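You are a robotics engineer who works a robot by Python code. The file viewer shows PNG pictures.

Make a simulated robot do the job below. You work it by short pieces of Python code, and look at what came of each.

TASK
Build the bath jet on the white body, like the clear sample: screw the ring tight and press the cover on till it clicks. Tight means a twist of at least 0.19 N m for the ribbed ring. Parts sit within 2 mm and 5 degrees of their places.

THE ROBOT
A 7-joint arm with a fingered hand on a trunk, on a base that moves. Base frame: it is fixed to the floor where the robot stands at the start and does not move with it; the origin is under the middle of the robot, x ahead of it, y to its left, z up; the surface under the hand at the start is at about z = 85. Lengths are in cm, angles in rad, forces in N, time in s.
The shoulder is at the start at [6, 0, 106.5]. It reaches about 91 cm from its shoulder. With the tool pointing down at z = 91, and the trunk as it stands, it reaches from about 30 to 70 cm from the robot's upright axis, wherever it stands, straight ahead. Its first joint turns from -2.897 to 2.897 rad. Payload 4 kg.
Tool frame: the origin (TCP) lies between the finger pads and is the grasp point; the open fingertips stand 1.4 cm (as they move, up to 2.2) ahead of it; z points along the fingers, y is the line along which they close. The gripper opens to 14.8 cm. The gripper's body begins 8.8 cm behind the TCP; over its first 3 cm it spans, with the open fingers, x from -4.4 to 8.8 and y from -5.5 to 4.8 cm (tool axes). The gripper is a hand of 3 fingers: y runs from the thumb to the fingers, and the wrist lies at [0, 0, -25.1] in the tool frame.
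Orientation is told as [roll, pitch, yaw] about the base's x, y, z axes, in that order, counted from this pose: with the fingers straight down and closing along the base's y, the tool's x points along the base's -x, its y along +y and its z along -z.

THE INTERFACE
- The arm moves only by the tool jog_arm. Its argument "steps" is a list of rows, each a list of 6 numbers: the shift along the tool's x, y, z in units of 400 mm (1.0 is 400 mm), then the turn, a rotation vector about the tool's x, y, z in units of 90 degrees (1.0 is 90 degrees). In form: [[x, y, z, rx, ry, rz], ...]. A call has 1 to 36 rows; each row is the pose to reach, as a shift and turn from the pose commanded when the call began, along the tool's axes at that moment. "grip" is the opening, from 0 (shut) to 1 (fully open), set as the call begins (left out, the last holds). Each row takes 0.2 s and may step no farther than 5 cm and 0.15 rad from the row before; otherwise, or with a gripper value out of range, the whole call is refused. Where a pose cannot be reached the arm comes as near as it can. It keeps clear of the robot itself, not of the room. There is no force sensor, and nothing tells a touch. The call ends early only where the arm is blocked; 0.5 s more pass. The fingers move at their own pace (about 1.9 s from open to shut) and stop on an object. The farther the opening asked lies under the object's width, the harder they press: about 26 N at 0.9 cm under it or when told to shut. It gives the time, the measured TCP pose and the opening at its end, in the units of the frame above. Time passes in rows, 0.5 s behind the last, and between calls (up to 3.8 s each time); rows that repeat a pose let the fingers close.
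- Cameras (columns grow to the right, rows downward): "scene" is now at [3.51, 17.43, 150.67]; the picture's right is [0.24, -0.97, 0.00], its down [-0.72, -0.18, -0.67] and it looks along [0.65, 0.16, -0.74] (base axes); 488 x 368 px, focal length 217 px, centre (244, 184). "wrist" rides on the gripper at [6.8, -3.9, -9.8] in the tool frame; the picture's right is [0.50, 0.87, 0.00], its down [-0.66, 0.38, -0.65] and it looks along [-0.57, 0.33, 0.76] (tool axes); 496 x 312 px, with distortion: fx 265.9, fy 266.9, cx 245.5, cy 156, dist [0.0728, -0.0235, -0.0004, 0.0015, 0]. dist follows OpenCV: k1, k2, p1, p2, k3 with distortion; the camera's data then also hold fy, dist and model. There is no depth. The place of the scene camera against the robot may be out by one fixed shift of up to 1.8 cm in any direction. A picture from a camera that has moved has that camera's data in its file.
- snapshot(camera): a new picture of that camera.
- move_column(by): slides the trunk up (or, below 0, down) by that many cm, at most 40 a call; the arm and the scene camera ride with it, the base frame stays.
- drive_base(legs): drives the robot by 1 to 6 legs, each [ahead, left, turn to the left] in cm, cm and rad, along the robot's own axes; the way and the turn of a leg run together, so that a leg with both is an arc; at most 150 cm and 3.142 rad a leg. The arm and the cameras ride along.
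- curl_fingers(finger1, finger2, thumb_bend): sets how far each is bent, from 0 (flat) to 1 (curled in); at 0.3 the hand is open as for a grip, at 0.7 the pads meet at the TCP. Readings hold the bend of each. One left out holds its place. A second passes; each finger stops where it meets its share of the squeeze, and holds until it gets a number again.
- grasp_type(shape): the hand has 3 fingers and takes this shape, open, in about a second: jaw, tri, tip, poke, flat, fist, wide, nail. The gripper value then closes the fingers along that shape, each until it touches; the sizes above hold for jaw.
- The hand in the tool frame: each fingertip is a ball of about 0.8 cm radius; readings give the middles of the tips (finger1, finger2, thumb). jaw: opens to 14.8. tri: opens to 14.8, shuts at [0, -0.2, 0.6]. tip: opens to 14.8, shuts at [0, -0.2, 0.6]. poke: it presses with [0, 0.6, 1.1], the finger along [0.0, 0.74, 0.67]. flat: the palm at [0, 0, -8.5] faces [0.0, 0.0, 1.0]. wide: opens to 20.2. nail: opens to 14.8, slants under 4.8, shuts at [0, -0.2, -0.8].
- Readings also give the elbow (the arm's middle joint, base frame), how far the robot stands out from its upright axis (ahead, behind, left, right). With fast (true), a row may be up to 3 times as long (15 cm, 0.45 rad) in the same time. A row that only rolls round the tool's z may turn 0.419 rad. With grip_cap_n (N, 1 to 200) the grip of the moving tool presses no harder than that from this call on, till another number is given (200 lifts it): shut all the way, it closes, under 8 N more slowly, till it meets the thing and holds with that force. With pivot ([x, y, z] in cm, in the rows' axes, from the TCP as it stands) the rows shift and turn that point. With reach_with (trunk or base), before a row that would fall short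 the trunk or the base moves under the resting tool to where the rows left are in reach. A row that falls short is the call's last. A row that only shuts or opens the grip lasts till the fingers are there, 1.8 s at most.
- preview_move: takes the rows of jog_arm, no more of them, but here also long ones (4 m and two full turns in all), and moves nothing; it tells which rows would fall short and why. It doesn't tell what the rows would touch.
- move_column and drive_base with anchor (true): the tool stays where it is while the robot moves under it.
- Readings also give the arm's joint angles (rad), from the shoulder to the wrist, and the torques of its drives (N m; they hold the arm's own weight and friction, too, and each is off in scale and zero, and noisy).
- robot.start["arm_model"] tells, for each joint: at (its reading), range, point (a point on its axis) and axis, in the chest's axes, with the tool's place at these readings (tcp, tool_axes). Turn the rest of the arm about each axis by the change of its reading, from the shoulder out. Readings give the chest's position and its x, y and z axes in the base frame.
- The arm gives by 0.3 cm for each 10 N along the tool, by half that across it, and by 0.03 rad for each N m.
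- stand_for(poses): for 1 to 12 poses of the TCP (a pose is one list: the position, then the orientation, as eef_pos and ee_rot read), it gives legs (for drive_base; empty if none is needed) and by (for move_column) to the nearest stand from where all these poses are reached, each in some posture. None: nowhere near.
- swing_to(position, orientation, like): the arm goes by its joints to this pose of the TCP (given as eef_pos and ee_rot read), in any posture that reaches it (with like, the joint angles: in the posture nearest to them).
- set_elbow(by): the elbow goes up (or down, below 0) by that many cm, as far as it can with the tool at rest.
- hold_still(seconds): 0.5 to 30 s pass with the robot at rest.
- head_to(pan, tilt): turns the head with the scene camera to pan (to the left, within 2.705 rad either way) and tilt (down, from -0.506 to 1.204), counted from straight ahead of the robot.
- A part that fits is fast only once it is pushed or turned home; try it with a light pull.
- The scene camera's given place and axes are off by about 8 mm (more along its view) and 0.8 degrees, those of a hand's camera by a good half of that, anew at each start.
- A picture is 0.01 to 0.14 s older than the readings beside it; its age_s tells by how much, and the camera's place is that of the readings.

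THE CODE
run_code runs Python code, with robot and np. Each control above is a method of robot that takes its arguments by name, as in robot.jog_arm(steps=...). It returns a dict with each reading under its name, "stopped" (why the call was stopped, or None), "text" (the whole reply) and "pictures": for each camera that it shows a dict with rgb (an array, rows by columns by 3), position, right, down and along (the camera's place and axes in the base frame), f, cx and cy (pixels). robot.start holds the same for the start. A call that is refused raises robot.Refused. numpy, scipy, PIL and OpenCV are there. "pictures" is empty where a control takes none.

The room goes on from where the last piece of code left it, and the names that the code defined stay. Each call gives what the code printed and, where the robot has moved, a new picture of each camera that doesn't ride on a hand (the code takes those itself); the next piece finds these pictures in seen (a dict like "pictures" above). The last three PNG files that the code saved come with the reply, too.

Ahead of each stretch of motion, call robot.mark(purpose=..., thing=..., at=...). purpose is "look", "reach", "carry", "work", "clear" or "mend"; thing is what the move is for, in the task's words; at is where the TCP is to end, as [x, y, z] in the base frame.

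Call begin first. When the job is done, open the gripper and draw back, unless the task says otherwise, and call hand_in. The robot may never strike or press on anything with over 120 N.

Request:
begin()

```text
The code runs in /workdir/runs/start0.
time: 0.0
eef_pos: [36.34, 22.35, 115.35]
ee_rot: [0.0, 0.0, 0.001]
gripper_width: 14.79
shape: jaw
bend: [0.3, 0.3, 0.3]
fingertips: [[7.12, 4.14, 0.57], [-7.11, 4.16, 0.62], [-0.05, -8.22, 0.59]]
joint angles: [-0.918, 0.045, -0.298, 1.627, 0.014, 1.471, -0.951]
joint torques: [0.35, -7.54, 0.52, -6.75, -0.06, -0.03, 0.03]
elbow: [9.89, 3.49, 139.72]
trunk travel left (down, up): [-50.0, 9.0]
robot x, y, heading: [-0.18, 0.05, 0.0]
stands out: [44.6, 28.5, 34.0, 26.1]
chest position: [-0.05, -0.03, 106.45]
chest axes: [[1.0, 0.0, 0.0], [0.0, 1.0, -0.0001], [0.0, 0.0001, 1.0]]
head pan, tilt: [0.239, 0.838]
at 0 s; pictures: scene
```

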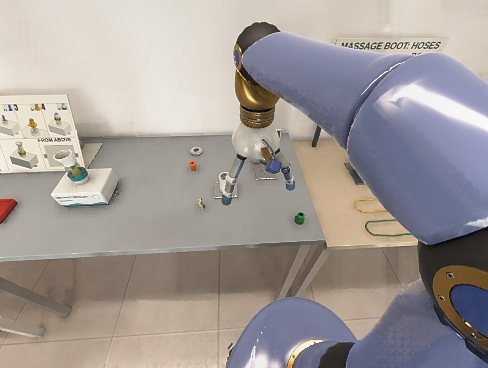

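```python
from PIL import Image
import cv2, json
print({k:(v if k not in('pictures',) else None) for k,v in robot.start.items()})
def show(p,name,crop=None,s=3):
    im=p['rgb'] if isinstance(p,dict) else p
    if crop: 
        x0,y0,x1,y1=crop; im=im[y0:y1,x0:x1]
    Image.fromarray(im).resize((int(im.shape[1]*s),int(im.shape[0]*s)),Image.BICUBIC).save(name)
sc=robot.snapshot(camera='scene')['pictures']['scene']
wr=robot.snapshot(camera='wrist')['pictures']['wrist']
print({k:v for k,v in sc.items() if k!='rgb'});print({k:v for k,v in wr.items() if k!='rgb'})
show(sc,'a.png',(0,80,160,240),7)
show(sc,'b.png',(160,110,340,250),6)
show(wr,'c.png',None,2.5)
```

```text
{'stopped': None, 'text': 'time: 0.0\neef_pos: [36.34, 22.35, 115.35]\nee_rot: [0.0, 0.0, 0.001]\ngripper_width: 14.79\nshape: jaw\nbend: [0.3, 0.3, 0.3]\nfingertips: [[7.12, 4.14, 0.57], [-7.11, 4.16, 0.62], [-0.05, -8.22, 0.59]]\njoint angles: [-0.918, 0.045, -0.298, 1.627, 0.014, 1.471, -0.951]\njoint torques: [0.35, -7.54, 0.52, -6.75, -0.06, -0.03, 0.03]\nelbow: [9.89, 3.49, 139.72]\ntrunk travel left (down, up): [-50.0, 9.0]\nrobot x, y, heading: [-0.18, 0.05, 0.0]\nstands out: [44.6, 28.5, 34.0, 26.1]\nchest position: [-0.05, -0.03, 106.45]\nchest axes: [[1.0, 0.0, 0.0], [0.0, 1.0, -0.0001], [0.0, 0.0001, 1.0]]\nhead pan, tilt: [0.239, 0.838]', 'time': 0.0, 'eef_pos': [36.34, 22.35, 115.35], 'ee_rot': [0.0, 0.0, 0.001], 'gripper_width': 14.79, 'shape': 'jaw', 'bend': [0.3, 0.3, 0.3], 'fingertips': [[7.12, 4.14, 0.57], [-7.11, 4.16, 0.62], [-0.05, -8.22, 0.59]], 'joint angles': [-0.918, 0.045, -0.298, 1.627, 0.014, 1.471, -0.951], 'joint torques': [0.35, -7.54, 0.52, -6.75, -0.06, -0.03, 0.03], 'elbow': [9.89, 3.49, 139.72], 'trunk travel left (down, up)': [-50.0, 9.0], 'robot x, y, heading': [-0.18,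 0.05, 0.0], 'stands out': [44.6, 28.5, 34.0, 26.1], 'chest position': [-0.05, -0.03, 106.45], 'chest axes': [[1.0, 0.0, 0.0], [0.0, 1.0, -0.0001], [0.0, 0.0001, 1.0]], 'head pan, tilt': [0.239, 0.838], 'pictures': None, 'arm_model': {'at': [-0.91874, 0.04468, -0.29793, 1.627, 0.01309, 1.47184, -0.9512], 'range': [[-2.86234, 2.86234], [-1.46608, 2.05949], [-2.56563, 2.56563], [0.03491, 2.56563], [-2.86234, 2.86234], [-2.00713, 2.00713], [-3.00197, 3.00197]], 'point': [[6.0, -0.01, -16.17], [6.0, -0.01, 0.02], [6.27, 0.34, 10.11], [9.88, 3.3, 33.49], [18.53, 9.53, 36.1], [36.34, 22.24, 33.93], [36.34, 22.24, 26.93]], 'axis': [[0.0, 0.0001, -1.0], [-0.7948, 0.6069, 0.0001], [0.0271, 0.0354, 0.999], [-0.5818, 0.8132, -0.013], [0.8101, 0.578, -0.0986], [-0.5808, 0.814, 0.0001], [0.0001, 0.0001, -1.0]], 'slides': [False, False, False, False, False, False, False], 'tcp': [36.34, 22.24, 8.87], 'tool_axes': [[-1.0, -0.0001, -0.0001], [-0.0001, 1.0, 0.0001], [0.0001, 0.0001, -1.0]]}}
{'position': array([  3.51,  17.43, 150.67]), 'right': array([ 2.365e-01, -9.716e-01,  1.000e-04]), 'down': array([-0.7217, -0.1758, -0.6695]), 'along': array([ 0.6505,  0.1583, -0.7428]), 'f': 216.9, 'cx': 244.0, 'cy': 184.0, 'age_s': 0.017}
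{'position': array([ 29.47,  18.26, 125.05]), 'right': array([-5.003e-01,  8.659e-01, -2.000e-04]), 'down': array([0.6548, 0.3785, 0.6542]), 'along': array([ 0.5665,  0.3272, -0.7562]), 'f': 265.9, 'cx': 245.5, 'cy': 156.0, 'fy': 266.9, 'dist': array([ 0.0728, -0.0235, -0.0004,  0.0015,  0.    ]), 'model': 'radial', 'age_s': 0.031}
at 0 s; pictures: a.png, b.png, c.png
```

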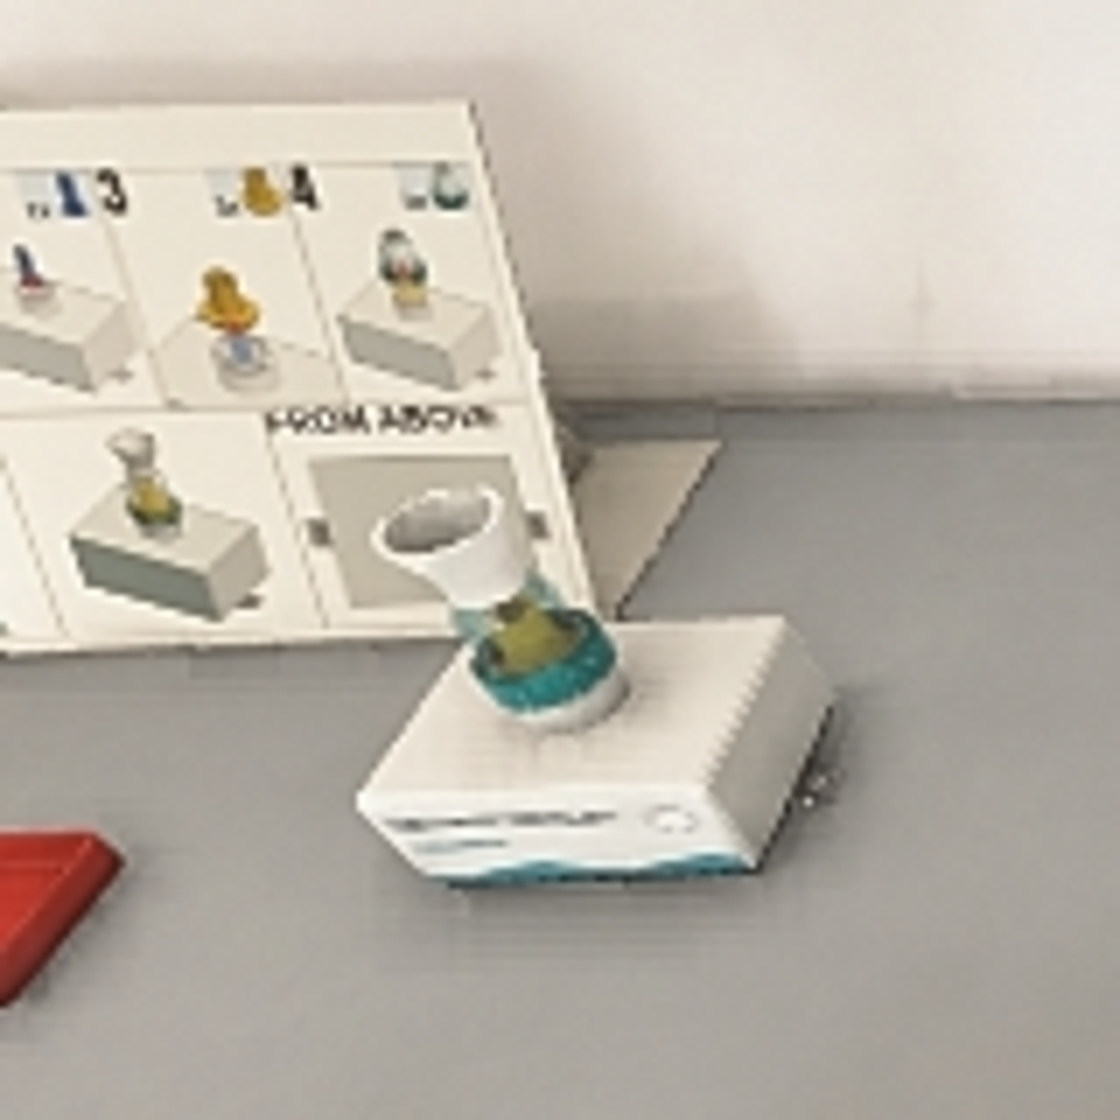

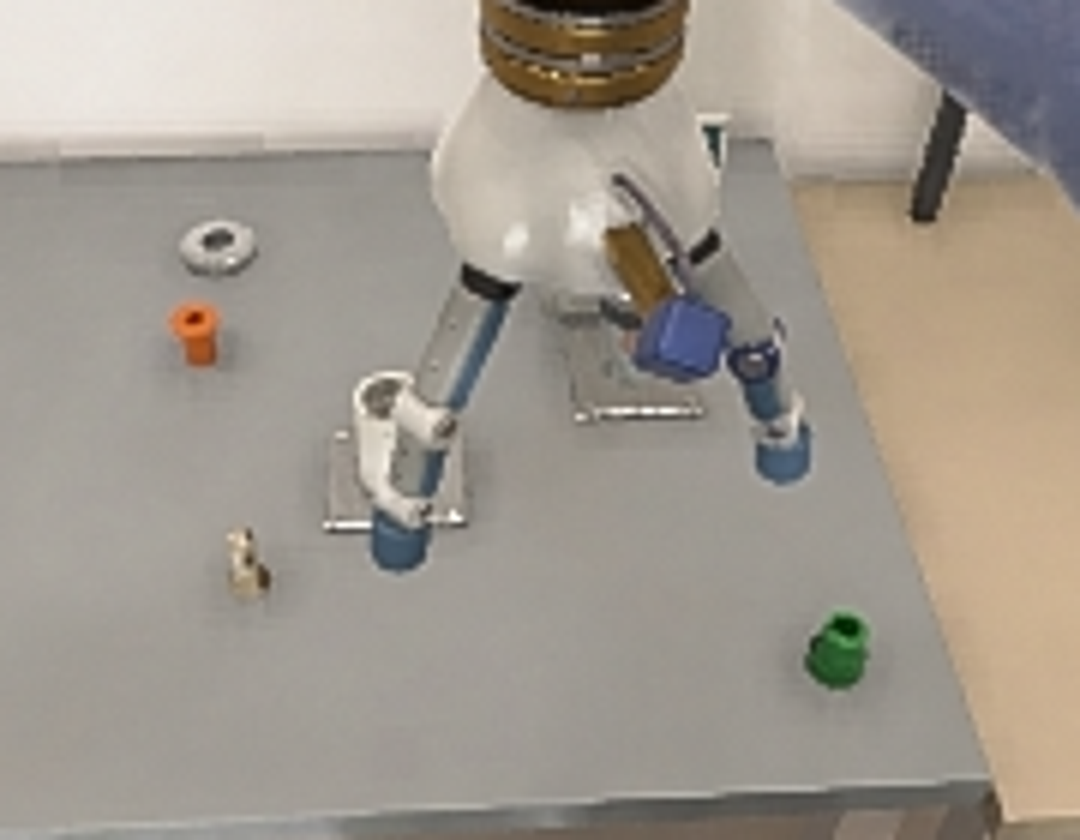

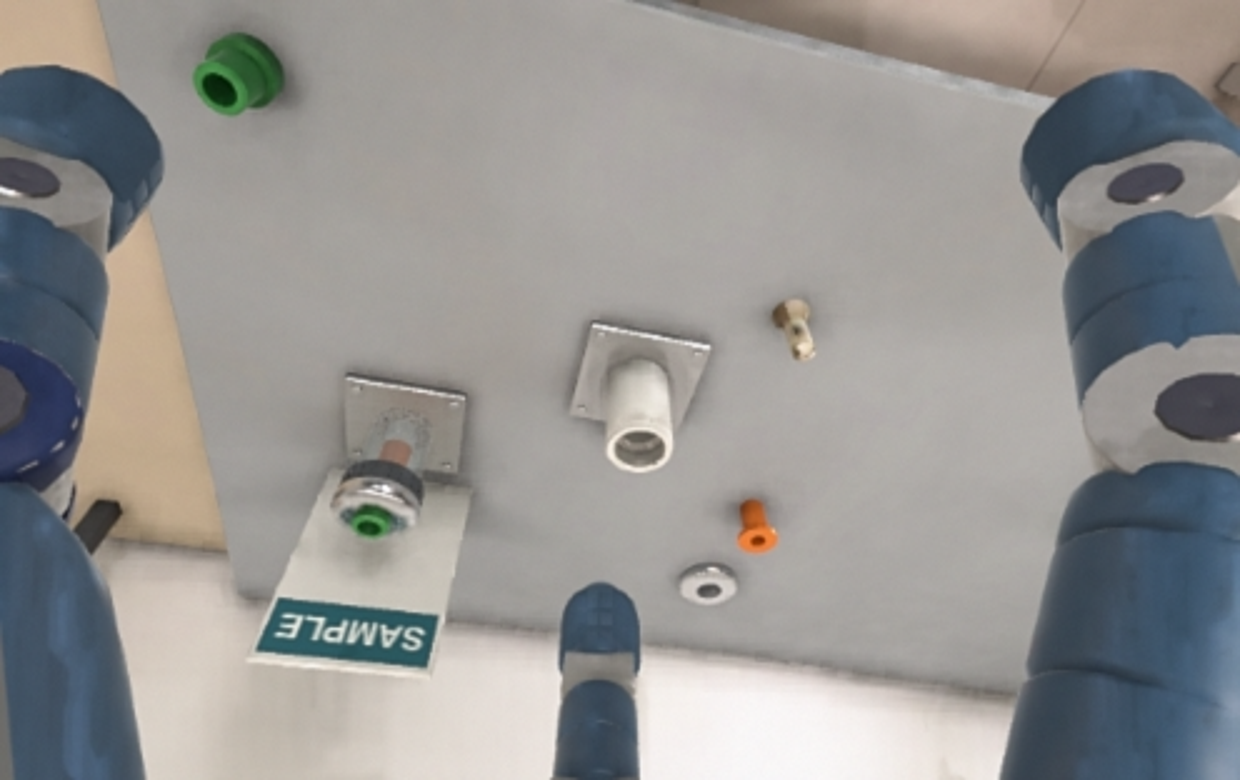

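```python
def showr(p,name,crop=None,s=3):
    im=p['rgb']
    if crop: 
        x0,y0,x1,y1=crop; im=im[y0:y1,x0:x1]
    im=im[::-1,::-1]
    Image.fromarray(im).resize((int(im.shape[1]*s),int(im.shape[0]*s)),Image.BICUBIC).save(name)
showr(wr,'a.png',(90,135,210,275),8)
showr(wr,'b.png',(215,105,345,255),8)
show(sc,'c.png',None,2.5)
```

```text
at 0 s; pictures: a.png, b.png, c.png
```

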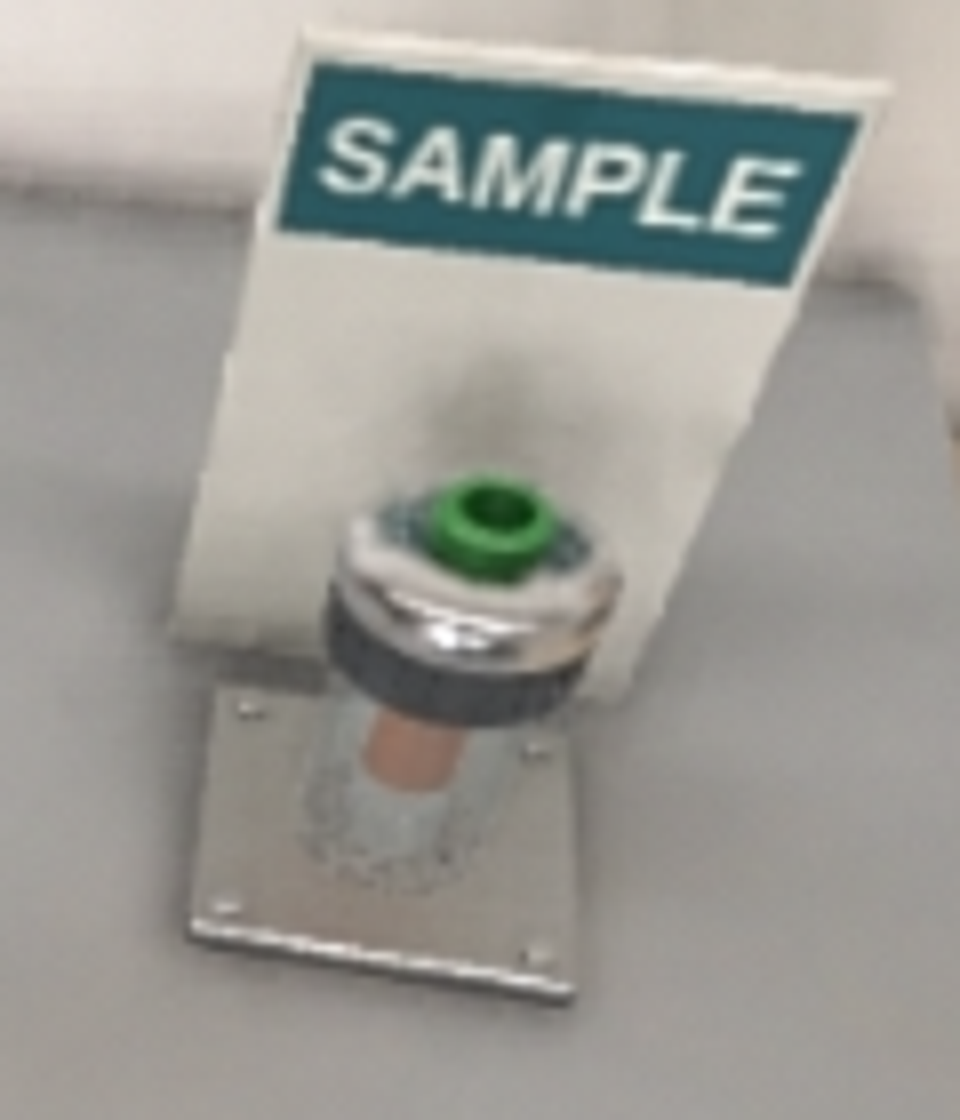

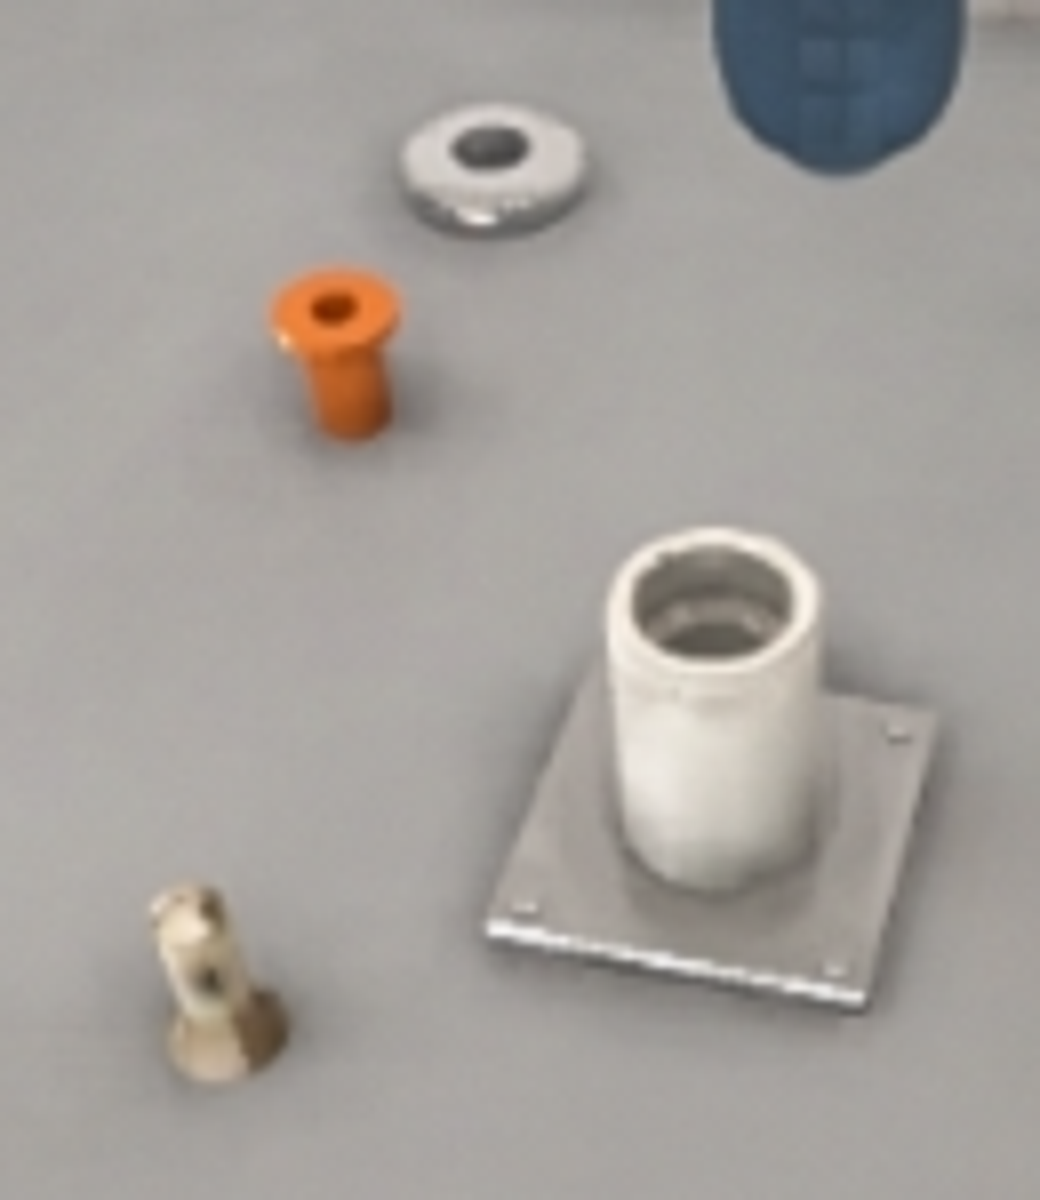

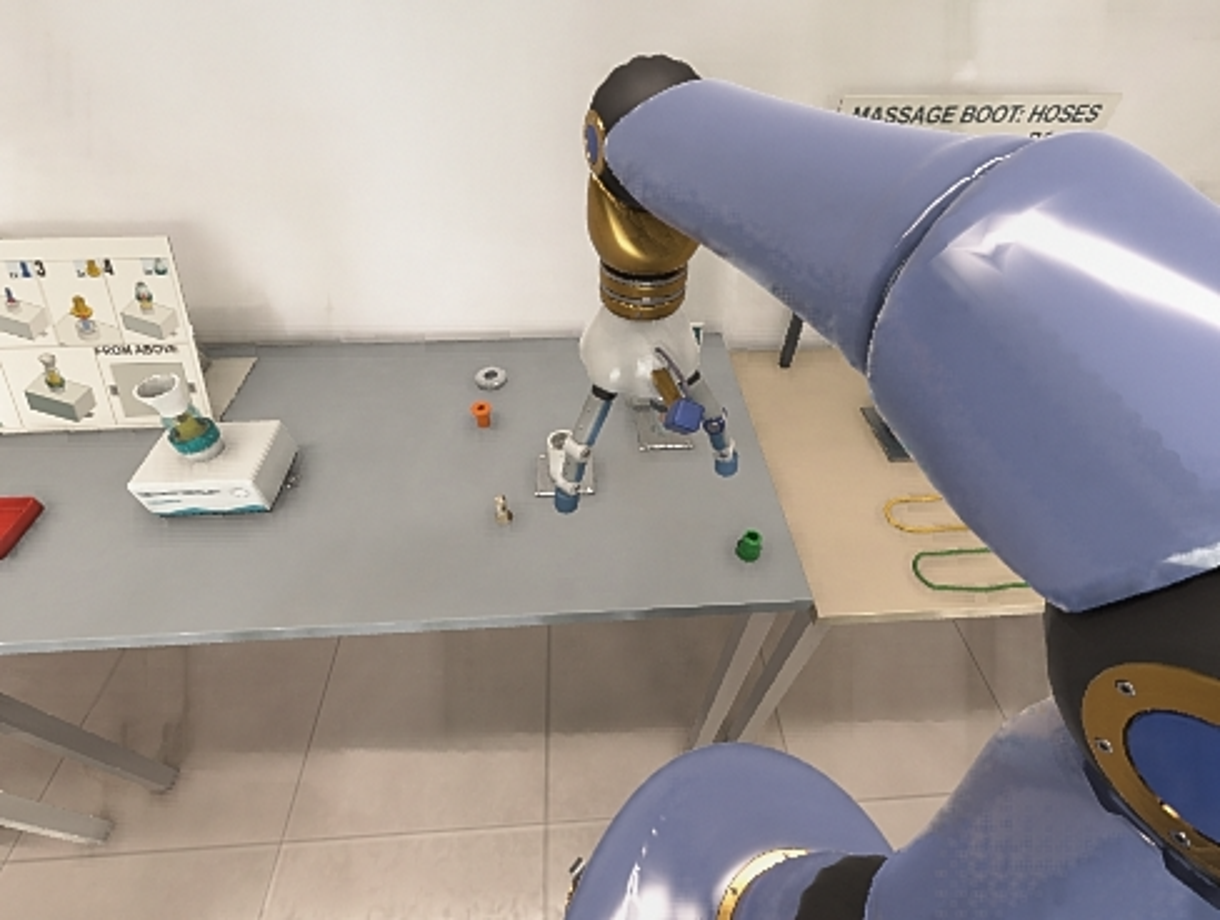

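```python
def ray(p,u,v):
    if 'dist' in p:
        K=np.array([[p['f'],0,p['cx']],[0,p['fy'],p['cy']],[0,0,1]])
        x,y=cv2.undistortPoints(np.array([[[u,v]]],float),K,np.array(p['dist'],float))[0,0]
    else:
        x,y=(u-p['cx'])/p['f'],(v-p['cy'])/p['f']
    d=np.array(p['along'])+x*np.array(p['right'])+y*np.array(p['down'])
    return np.array(p['position'],float),d/np.linalg.norm(d)
def onz(p,u,v,z):
    o,d=ray(p,u,v); return o+d*(z-o[2])/d[2]
def proj(p,X):
    X=np.atleast_2d(X)-np.array(p['position'])
    c=np.stack([X@np.array(p['right']),X@np.array(p['down']),X@np.array(p['along'])],1)
    x=c[:,0]/c[:,2];y=c[:,1]/c[:,2]
    if 'dist' in p:
        k1,k2,p1,p2,k3=p['dist'];r2=x*x+y*y;k=1+k1*r2+k2*r2**2+k3*r2**3
        x,y=x*k+2*p1*x*y+p2*(r2+2*x*x),y*k+p1*(r2+2*y*y)+2*p2*x*y
    return np.stack([p['cx']+p['f']*x,p['cy']+p.get('fy',p['f'])*y],1)
def tri(*obs):
    A=np.zeros((3,3));b=np.zeros(3)
    rs=[ray(*o) for o in obs]
    for o,d in rs:
        M=np.eye(3)-np.outer(d,d);A+=M;b+=M@o
    X=np.linalg.solve(A,b)
    return X.round(2),[round(float(np.linalg.norm(np.cross(X-o,d))),2) for o,d in rs]
S=lambda x,y:(sc,160+x/6-.5,110+y/6-.5)
W=lambda x,y:(wr,x/2.5-.5,y/2.5-.5)
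for n,a,b in [('orange top',S(196,319),W(758,540)),('cover top',S(218,240),W(708,591)),('green top',S(848,628),W(220,89)),('body top',S(386,395),W(639,447)),('plate FL',S(325,527),W(711,344)),('plate FR',S(467,520),W(593,322)),('samp FL',S(577,417),W(466,394)),('samp FR',S(702,413),W(346,374))]:
    print(n,tri(a,b))
for n,a in [('fig',W(792,315)),('midfinger',W(600,600)),('mf2',W(600,630))]:
    print(n,onz(*a,85))
for x,y in[(993,780),(770,142),(0,160),(0,830)]: print(onz(*S(x,y),85))
print(proj(sc,onz(*W(600,610),85)))
```

```text
orange top (array([68.82, 57.31, 84.72]), [0.38, 0.38])
cover top (array([81.79, 61.15, 81.69]), [0.69, 0.69])
green top (array([45.73,  8.74, 93.98]), [0.73, 0.73])
body top (array([65.42, 41.51, 83.23]), [0.0, 0.0])
plate FL (array([55.62, 43.08, 78.85]), [0.39, 0.39])
plate FR (array([59.59, 33.7 , 77.5 ]), [0.53, 0.53])
samp FL (array([112.01,  34.82,  34.16]), [0.36, 0.36])
samp FR (array([ 32.52,  18.13, 121.36]), [0.38, 0.38])
fig [46.82785411 43.00676407 85.        ]
midfinger [86.07426186 49.0725951  85.        ]
mf2 [91.38471458 52.03750707 85.        ]
[43.32209884 -0.49644455 85.        ]
[100.73981072  17.78311564  85.        ]
[82.67704538 80.93666919 85.        ]
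[27.68328318 51.3230472  85.        ]
[[220.57215747 138.95730634]]
at 0 s; pictures: none, as the robot has not moved
```

```python
showr(wr,'a.png',(50,0,150,70),10)
show(sc,'b.png',(220,110,400,260),6)
for n,a in [('orange base',W(752,510)),('cover',W(708,583)),('green base',W(245,68)),('plate FL',W(711,344)),('plate FR',W(593,322)),('plate BR',W(570,413)),('samp FL',W(466,394)),('samp FR',W(346,374))]:
    print(n,onz(*a,85).round(1))
for n,a in [('orange base',S(202,355)),('cover',S(218,253)),('green base',S(836,664)),('plate FL',S(325,527)),('plate FR',S(467,520)),('samp FL',S(577,417)),('samp FR',S(702,413))]:
    print(n,onz(*a,85).round(1))
```

```text
orange base [65.7 54.  85. ]
cover [77.6 57.3 85. ]
green base [49.4  6.2 85. ]
plate FL [51.8 39.5 85. ]
plate FR [54.5 30.9 85. ]
plate BR [63.4 33.6 85. ]
samp FL [65.7 25.4 85. ]
samp FR [68.4 16.7 85. ]
orange base [64.5 55.1 85. ]
cover [75.6 58.3 85. ]
green base [48.9  8.5 85. ]
plate FL [51.5 41.2 85. ]
plate FR [54.2 32.4 85. ]
samp FL [64.9 27.4 85. ]
samp FR [67.3 19.  85. ]
at 0 s; pictures: a.png, b.png
```

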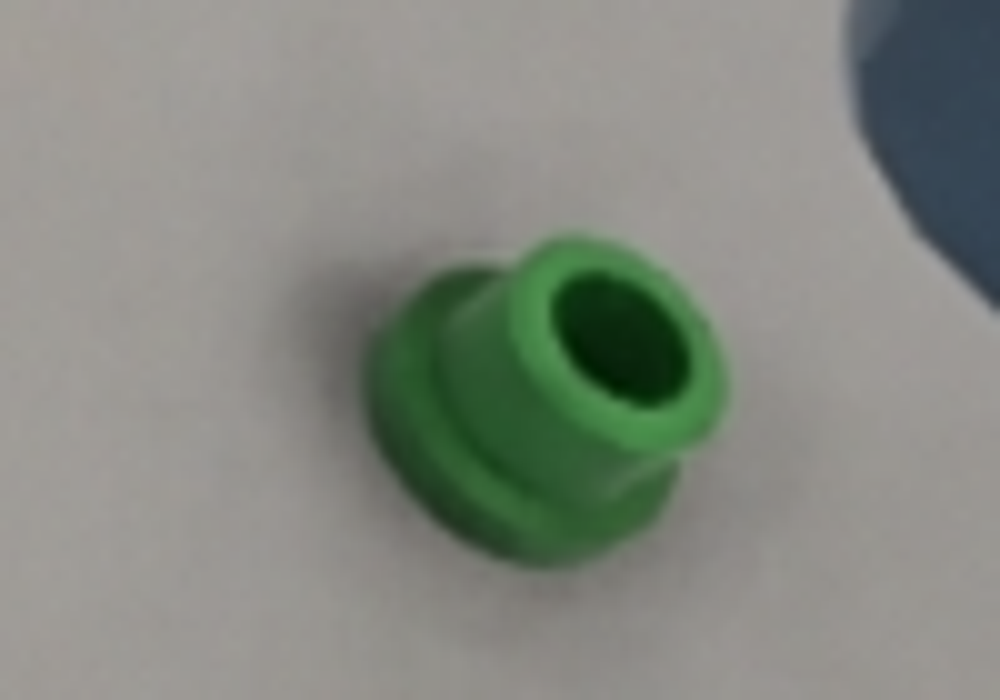

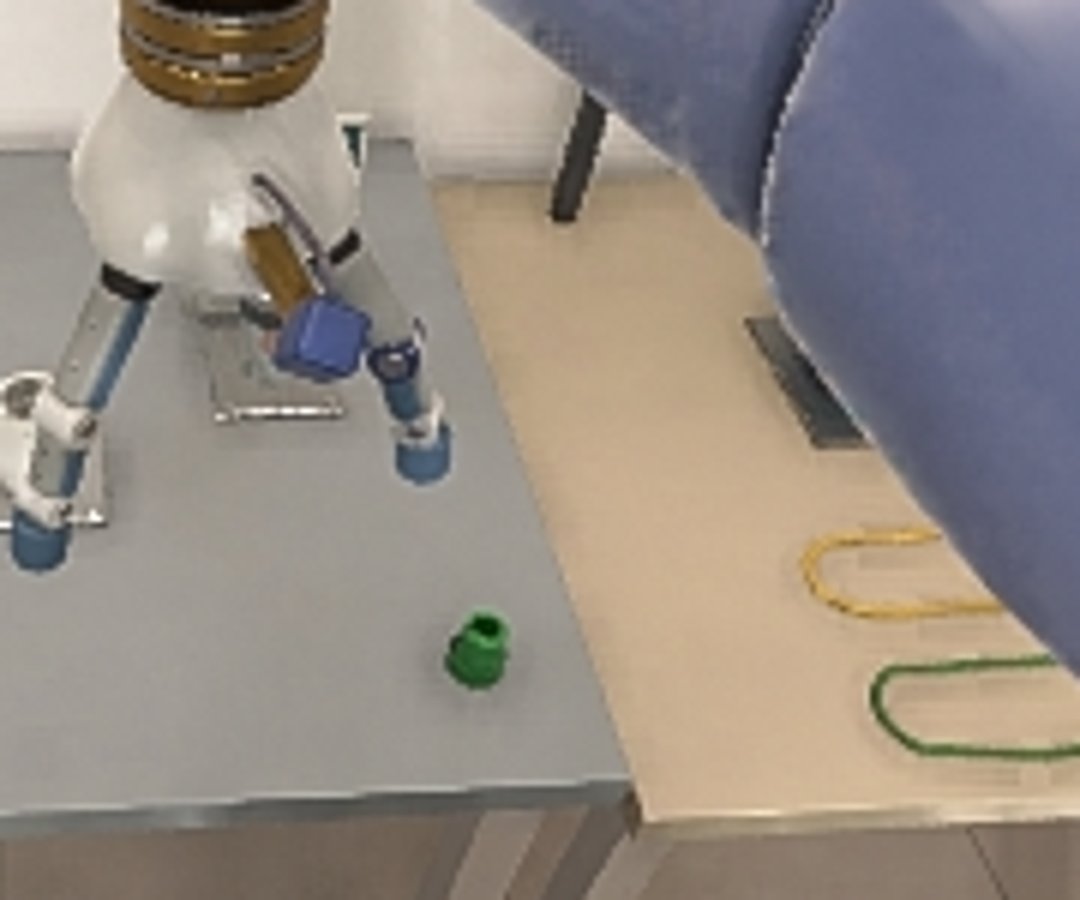

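```python
P=dict(orange=[65.7,54,89],cover=[77.6,57.3,86.5],green=[49.4,6.2,88],body=[57.6,36.5,97])
for keys in (['orange','body'],['orange','body','green'],['orange','body','green','cover'],['cover','body']):
    try:
        r=robot.stand_for(poses=[P[k]+[0,0,0.29] for k in keys]); print(keys,r['text'])
    except Exception as e: print(keys,e)
```

```text
['orange', 'body'] legs: [[22.5, 22.5, 0.0]]
by: -10.0
['orange', 'body', 'green'] legs: [[22.5, 22.5, 0.0]]
by: -10.0
['orange', 'body', 'green', 'cover'] legs: [[30.0, 30.0, 0.0]]
by: -10.0
['cover', 'body'] legs: [[30.0, 30.0, 0.0]]
by: -10.0
at 0 s; pictures: scene
```

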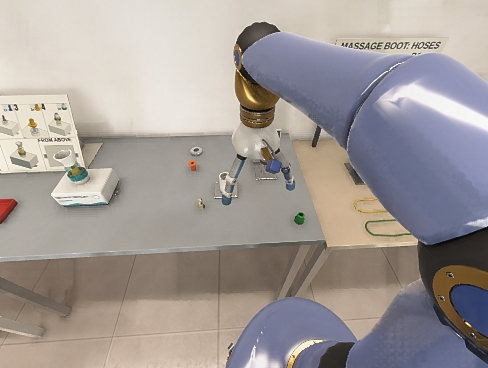

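```python
robot.mark(purpose='look',thing='ribbed ring',at=[36.3,22.3,115.3])
r=robot.head_to(pan=0.85,tilt=1.1)
print(r['text'])
sc2=robot.snapshot(camera='scene')['pictures']['scene']
show(sc2,'a.png',None,2.6)
```

```text
time: 1.4
eef_pos: [36.35, 22.35, 115.35]
ee_rot: [0.0, 0.0, 0.001]
gripper_width: 14.79
shape: jaw
bend: [0.3, 0.3, 0.3]
fingertips: [[7.12, 4.14, 0.57], [-7.11, 4.16, 0.62], [-0.05, -8.22, 0.59]]
joint angles: [-0.918, 0.045, -0.298, 1.627, 0.014, 1.471, -0.951]
joint torques: [0.06, -7.48, 0.46, -6.82, -0.07, -0.03, 0.02]
elbow: [9.89, 3.49, 139.72]
trunk travel left (down, up): [-50.0, 9.0]
robot x, y, heading: [-0.18, 0.05, 0.0]
stands out: [44.6, 28.5, 32.3, 26.1]
chest position: [-0.05, -0.03, 106.45]
chest axes: [[1.0, 0.0, 0.0], [0.0, 1.0, -0.0001], [0.0, 0.0001, 1.0]]
head pan, tilt: [0.848, 1.098]
at 1 s; pictures: scene, a.png
```

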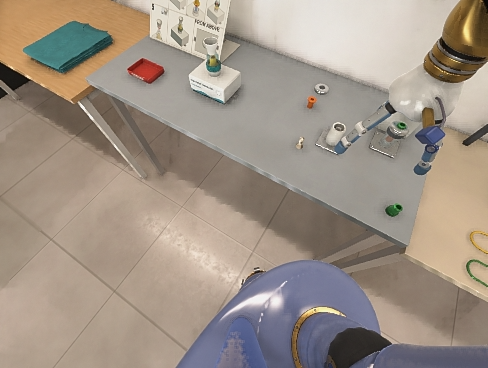

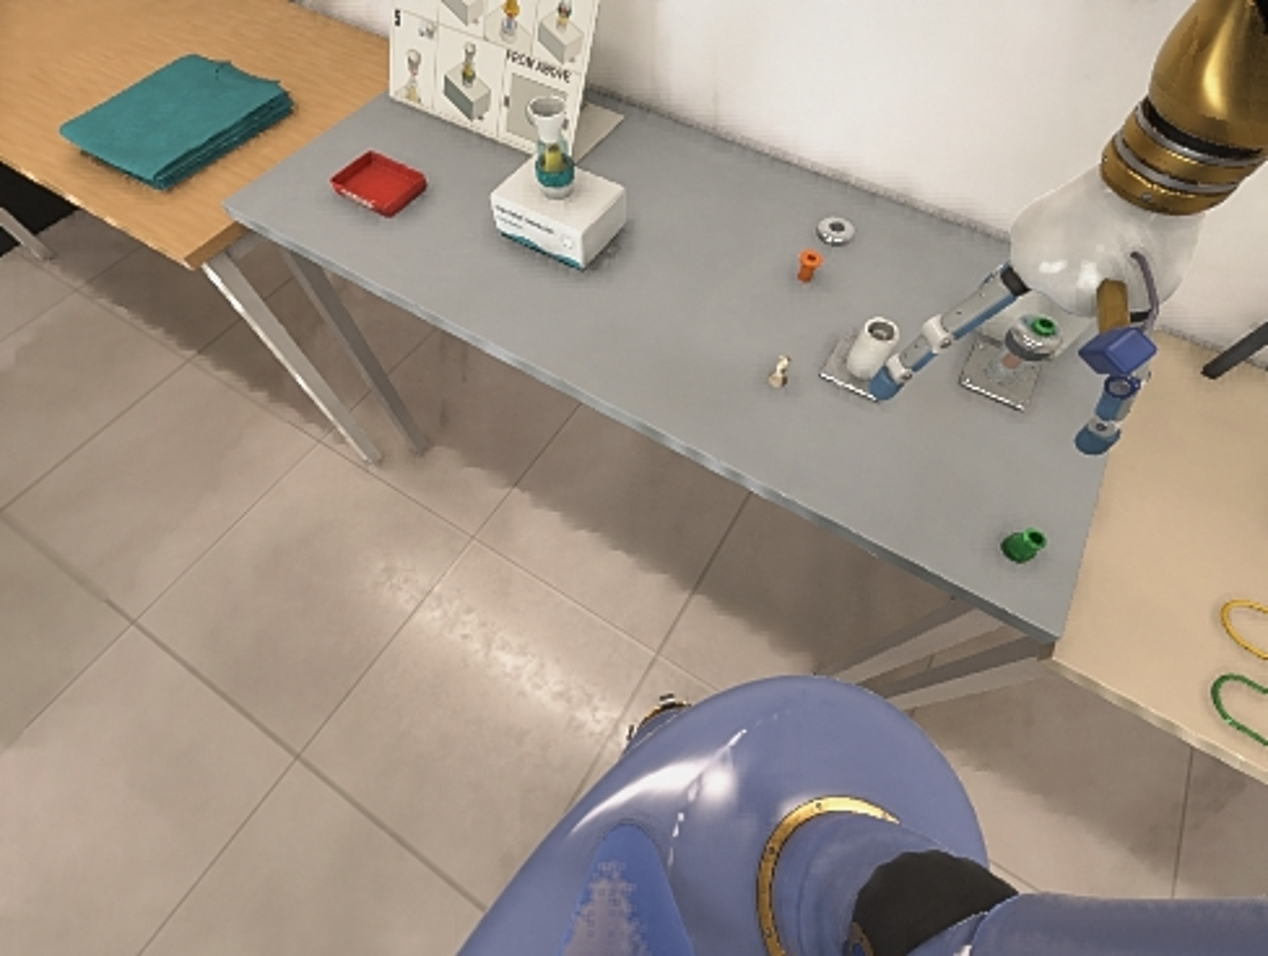

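```python
print({k:v for k,v in sc2.items() if k!='rgb'})
T=lambda x,y:(sc2,x/2.6-.5,y/2.6-.5)
for z in (85,92,100):
    print(z,[onz(*T(x,y),z).round(1)[:2].tolist() for x,y in [(640,765),(720,695),(800,677),(900,715),(970,800),(987,860),(500,910)]])
print('wheel',[onz(*T(x,y),z).round(1).tolist() for x,y in [(632,735),(668,700)] for z in (10,25)])
print('edge',[onz(*T(x,y),85).round(1).tolist() for x,y in [(226,206),(1058,640),(600,398)]])
print('legs',[onz(*T(x,y),0).round(1).tolist() for x,y in [(420,450),(375,460)]])
for n,a,b in [('orange top',S(196,319),T(811,259)),('cover top',S(218,240),T(836,228)),('green top',S(848,628),T(1036,540)),('body top',S(386,395),T(880,329))]:
    print(n,tri(a,b))
show(sc2,'a.png',(290,70,450,170),8)
```

```text
{'position': array([ -0.96,  20.83, 148.38]), 'right': array([ 7.504e-01, -6.610e-01,  1.000e-04]), 'down': array([-0.5885, -0.6681, -0.4552]), 'along': array([ 0.3009,  0.3416, -0.8904]), 'f': 216.9, 'cx': 244.0, 'cy': 184.0, 'age_s': 0.032}
85 [[-0.5, 20.7], [10.3, 20.1], [18.0, 15.7], [22.9, 6.3], [21.7, -2.9], [18.7, -6.7], [-17.8, 20.4]]
92 [[-0.5, 20.8], [9.0, 20.2], [15.9, 16.3], [20.3, 7.9], [19.2, -0.3], [16.5, -3.7], [-15.9, 20.4]]
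100 [[-0.6, 20.8], [7.6, 20.3], [13.5, 16.9], [17.3, 9.8], [16.4, 2.7], [14.1, -0.2], [-13.8, 20.5]]
wheel [[2.8, 26.3, 10.0], [2.4, 25.7, 25.0], [13.8, 26.4, 10.0], [12.2, 25.8, 25.0]]
edge [[3.0, 129.3, 85.0], [42.3, -0.5, 85.0], [25.1, 57.7, 85.0]]
legs [[6.7, 128.6, 0.0], [-5.3, 134.6, 0.0]]
orange top (array([68.98, 57.4 , 83.61]), [0.4, 0.4])
cover top (array([82.27, 61.65, 79.92]), [0.45, 0.45])
green top (array([50.86,  7.77, 85.6 ]), [0.36, 0.36])
body top (array([59.82, 39.16, 89.02]), [0.31, 0.31])
at 1 s; pictures: a.png
```

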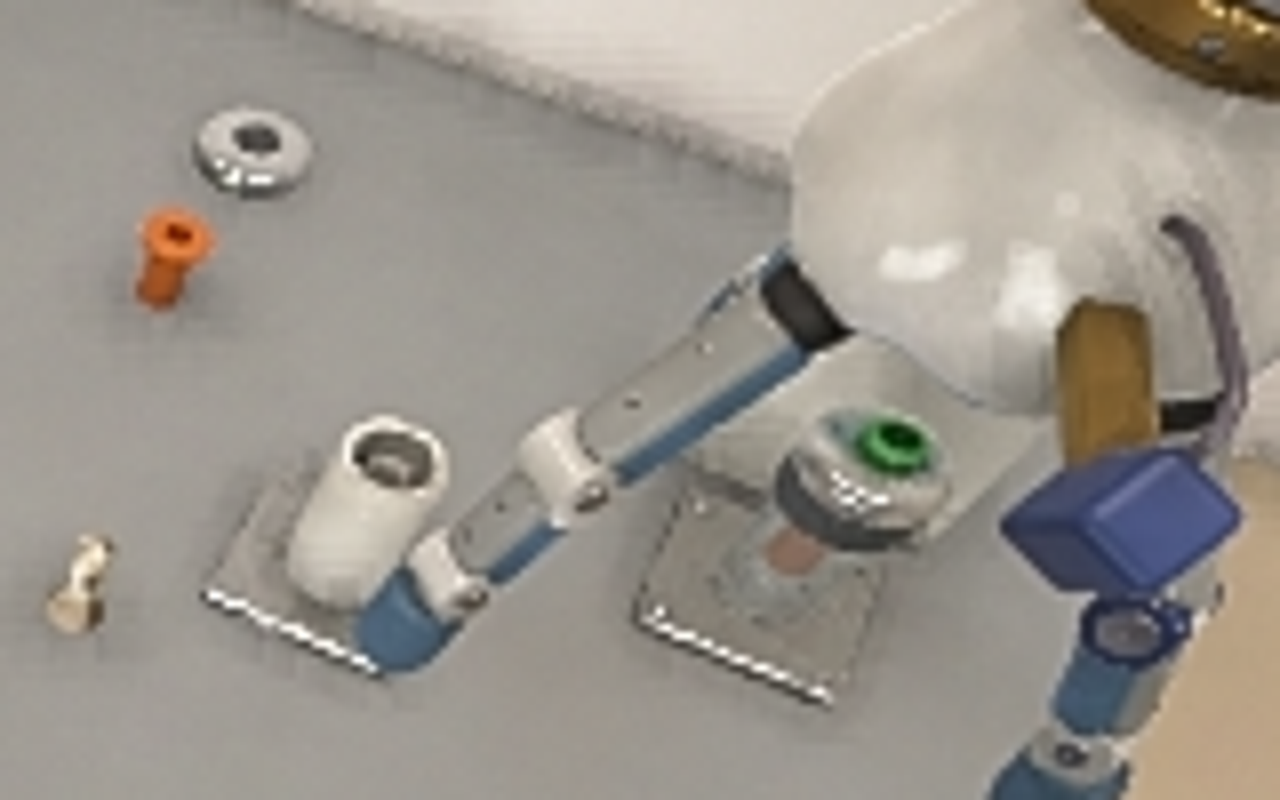

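```python
robot.mark(purpose='reach',thing='orange insert',at=[43.5,47.5,115.3])
r=robot.drive_base(legs=[[7.2,25.2,0]])
print(r['text'])
r=robot.head_to(pan=0.15,tilt=0.9)
def snap():
    return robot.snapshot(camera='scene')['pictures']['scene'],robot.snapshot(camera='wrist')['pictures']['wrist']
sc3,wr3=snap()
show(sc3,'a.png',None,2.6);showr(wr3,'b.png',None,2.5)
print(wr3['position'],sc3['position'])
```

```text
time: 3.5
eef_pos: [43.58, 47.36, 115.38]
ee_rot: [0.0, 0.0, 0.001]
gripper_width: 14.79
shape: jaw
bend: [0.3, 0.3, 0.3]
fingertips: [[7.12, 4.14, 0.57], [-7.11, 4.16, 0.62], [-0.05, -8.22, 0.59]]
joint angles: [-0.918, 0.045, -0.298, 1.627, 0.012, 1.473, -0.951]
joint torques: [0.28, -7.61, 0.55, -6.46, 0.04, -0.13, -0.01]
elbow: [17.1, 28.5, 140.1]
trunk travel left (down, up): [-50.0, 9.0]
robot x, y, heading: [7.24, 25.05, -0.001]
stands out: [44.6, 33.0, 32.2, 32.0]
chest position: [7.16, 25.17, 106.53]
chest axes: [[1.0, 0.0001, 0.0001], [-0.0001, 1.0, 0.0004], [-0.0001, -0.0004, 1.0]]
head pan, tilt: [0.848, 1.098]
[ 36.61  43.47 125.06] [ 10.4   41.67 150.06]
at 5 s; pictures: scene, a.png, b.png
```

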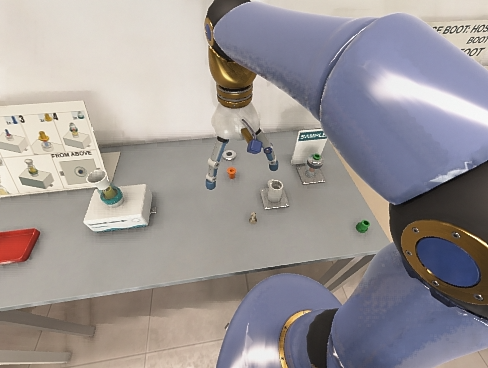

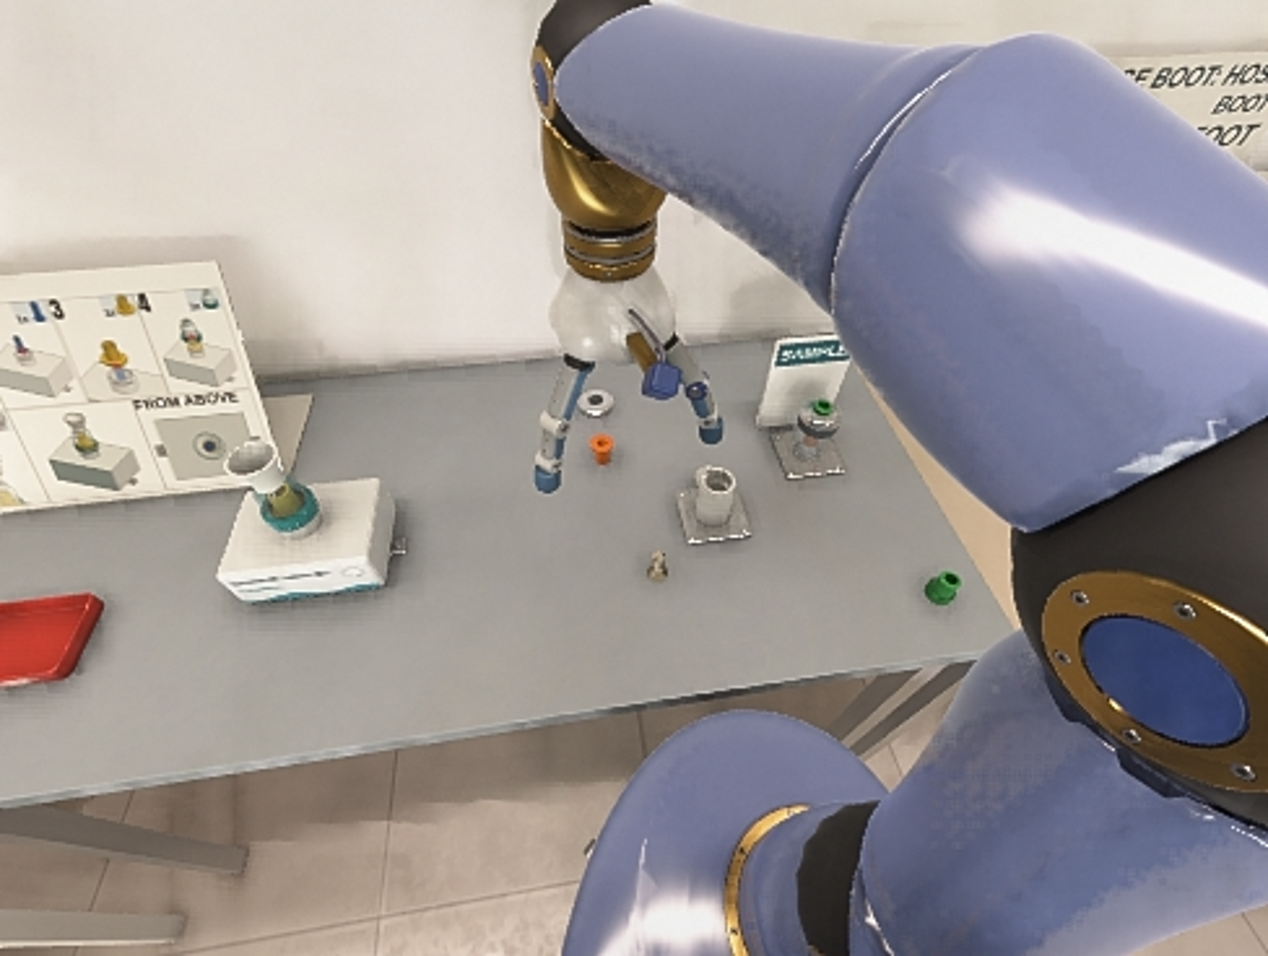

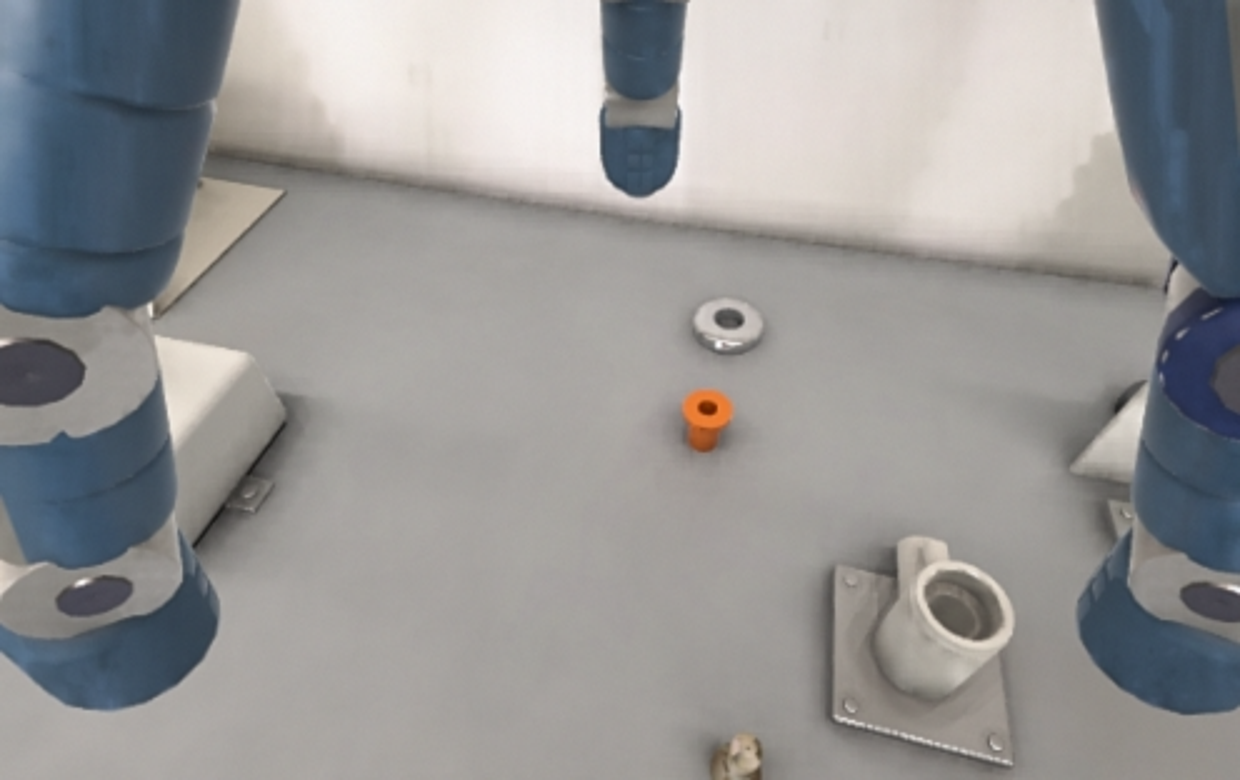

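```python
def showr(p,name,crop=None,s=3):
    # crop in rotated (upright) pixel coords
    im=p['rgb'][::-1,::-1]
    if crop: 
        x0,y0,x1,y1=crop; im=im[y0:y1,x0:x1]
    Image.fromarray(np.ascontiguousarray(im)).resize((int(im.shape[1]*s),int(im.shape[0]*s)),Image.BICUBIC).save(name)
def R(p,x,y,s=2.5,x0=0,y0=0): return (p,495-(x0+x/s-.5),311-(y0+y/s-.5))
showr(wr3,'a.png',(400,120,496,230),9)
showr(wr3,'b.png',(255,105,425,312),6)
show(sc3,'c.png',(210,120,340,230),9)
for n,a,b in [('orange top',R(wr3,708,408),W(758,540)),('cover top',R(wr3,729,318),W(708,591)),('body top',R(wr3,964,604),W(639,447)),('plate FL',R(wr3,834,718),W(711,344)),('plate FR',R(wr3,1013,763),W(593,322))]:
    print(n,tri(a,b))
print(onz(*R(wr3,1128,400),86))
```

```text
orange top (array([64.68, 53.01, 89.38]), [0.05, 0.05])
cover top (array([76.43, 56.34, 86.77]), [0.11, 0.11])
body top (array([56.8 , 35.97, 93.18]), [0.05, 0.05])
plate FL (array([51.29, 38.96, 85.98]), [0.0, 0.0])
plate FR (array([53.9 , 30.54, 86.01]), [0.02, 0.02])
[83.55395684 27.38016284 86.        ]
at 5 s; pictures: a.png, b.png, c.png
```

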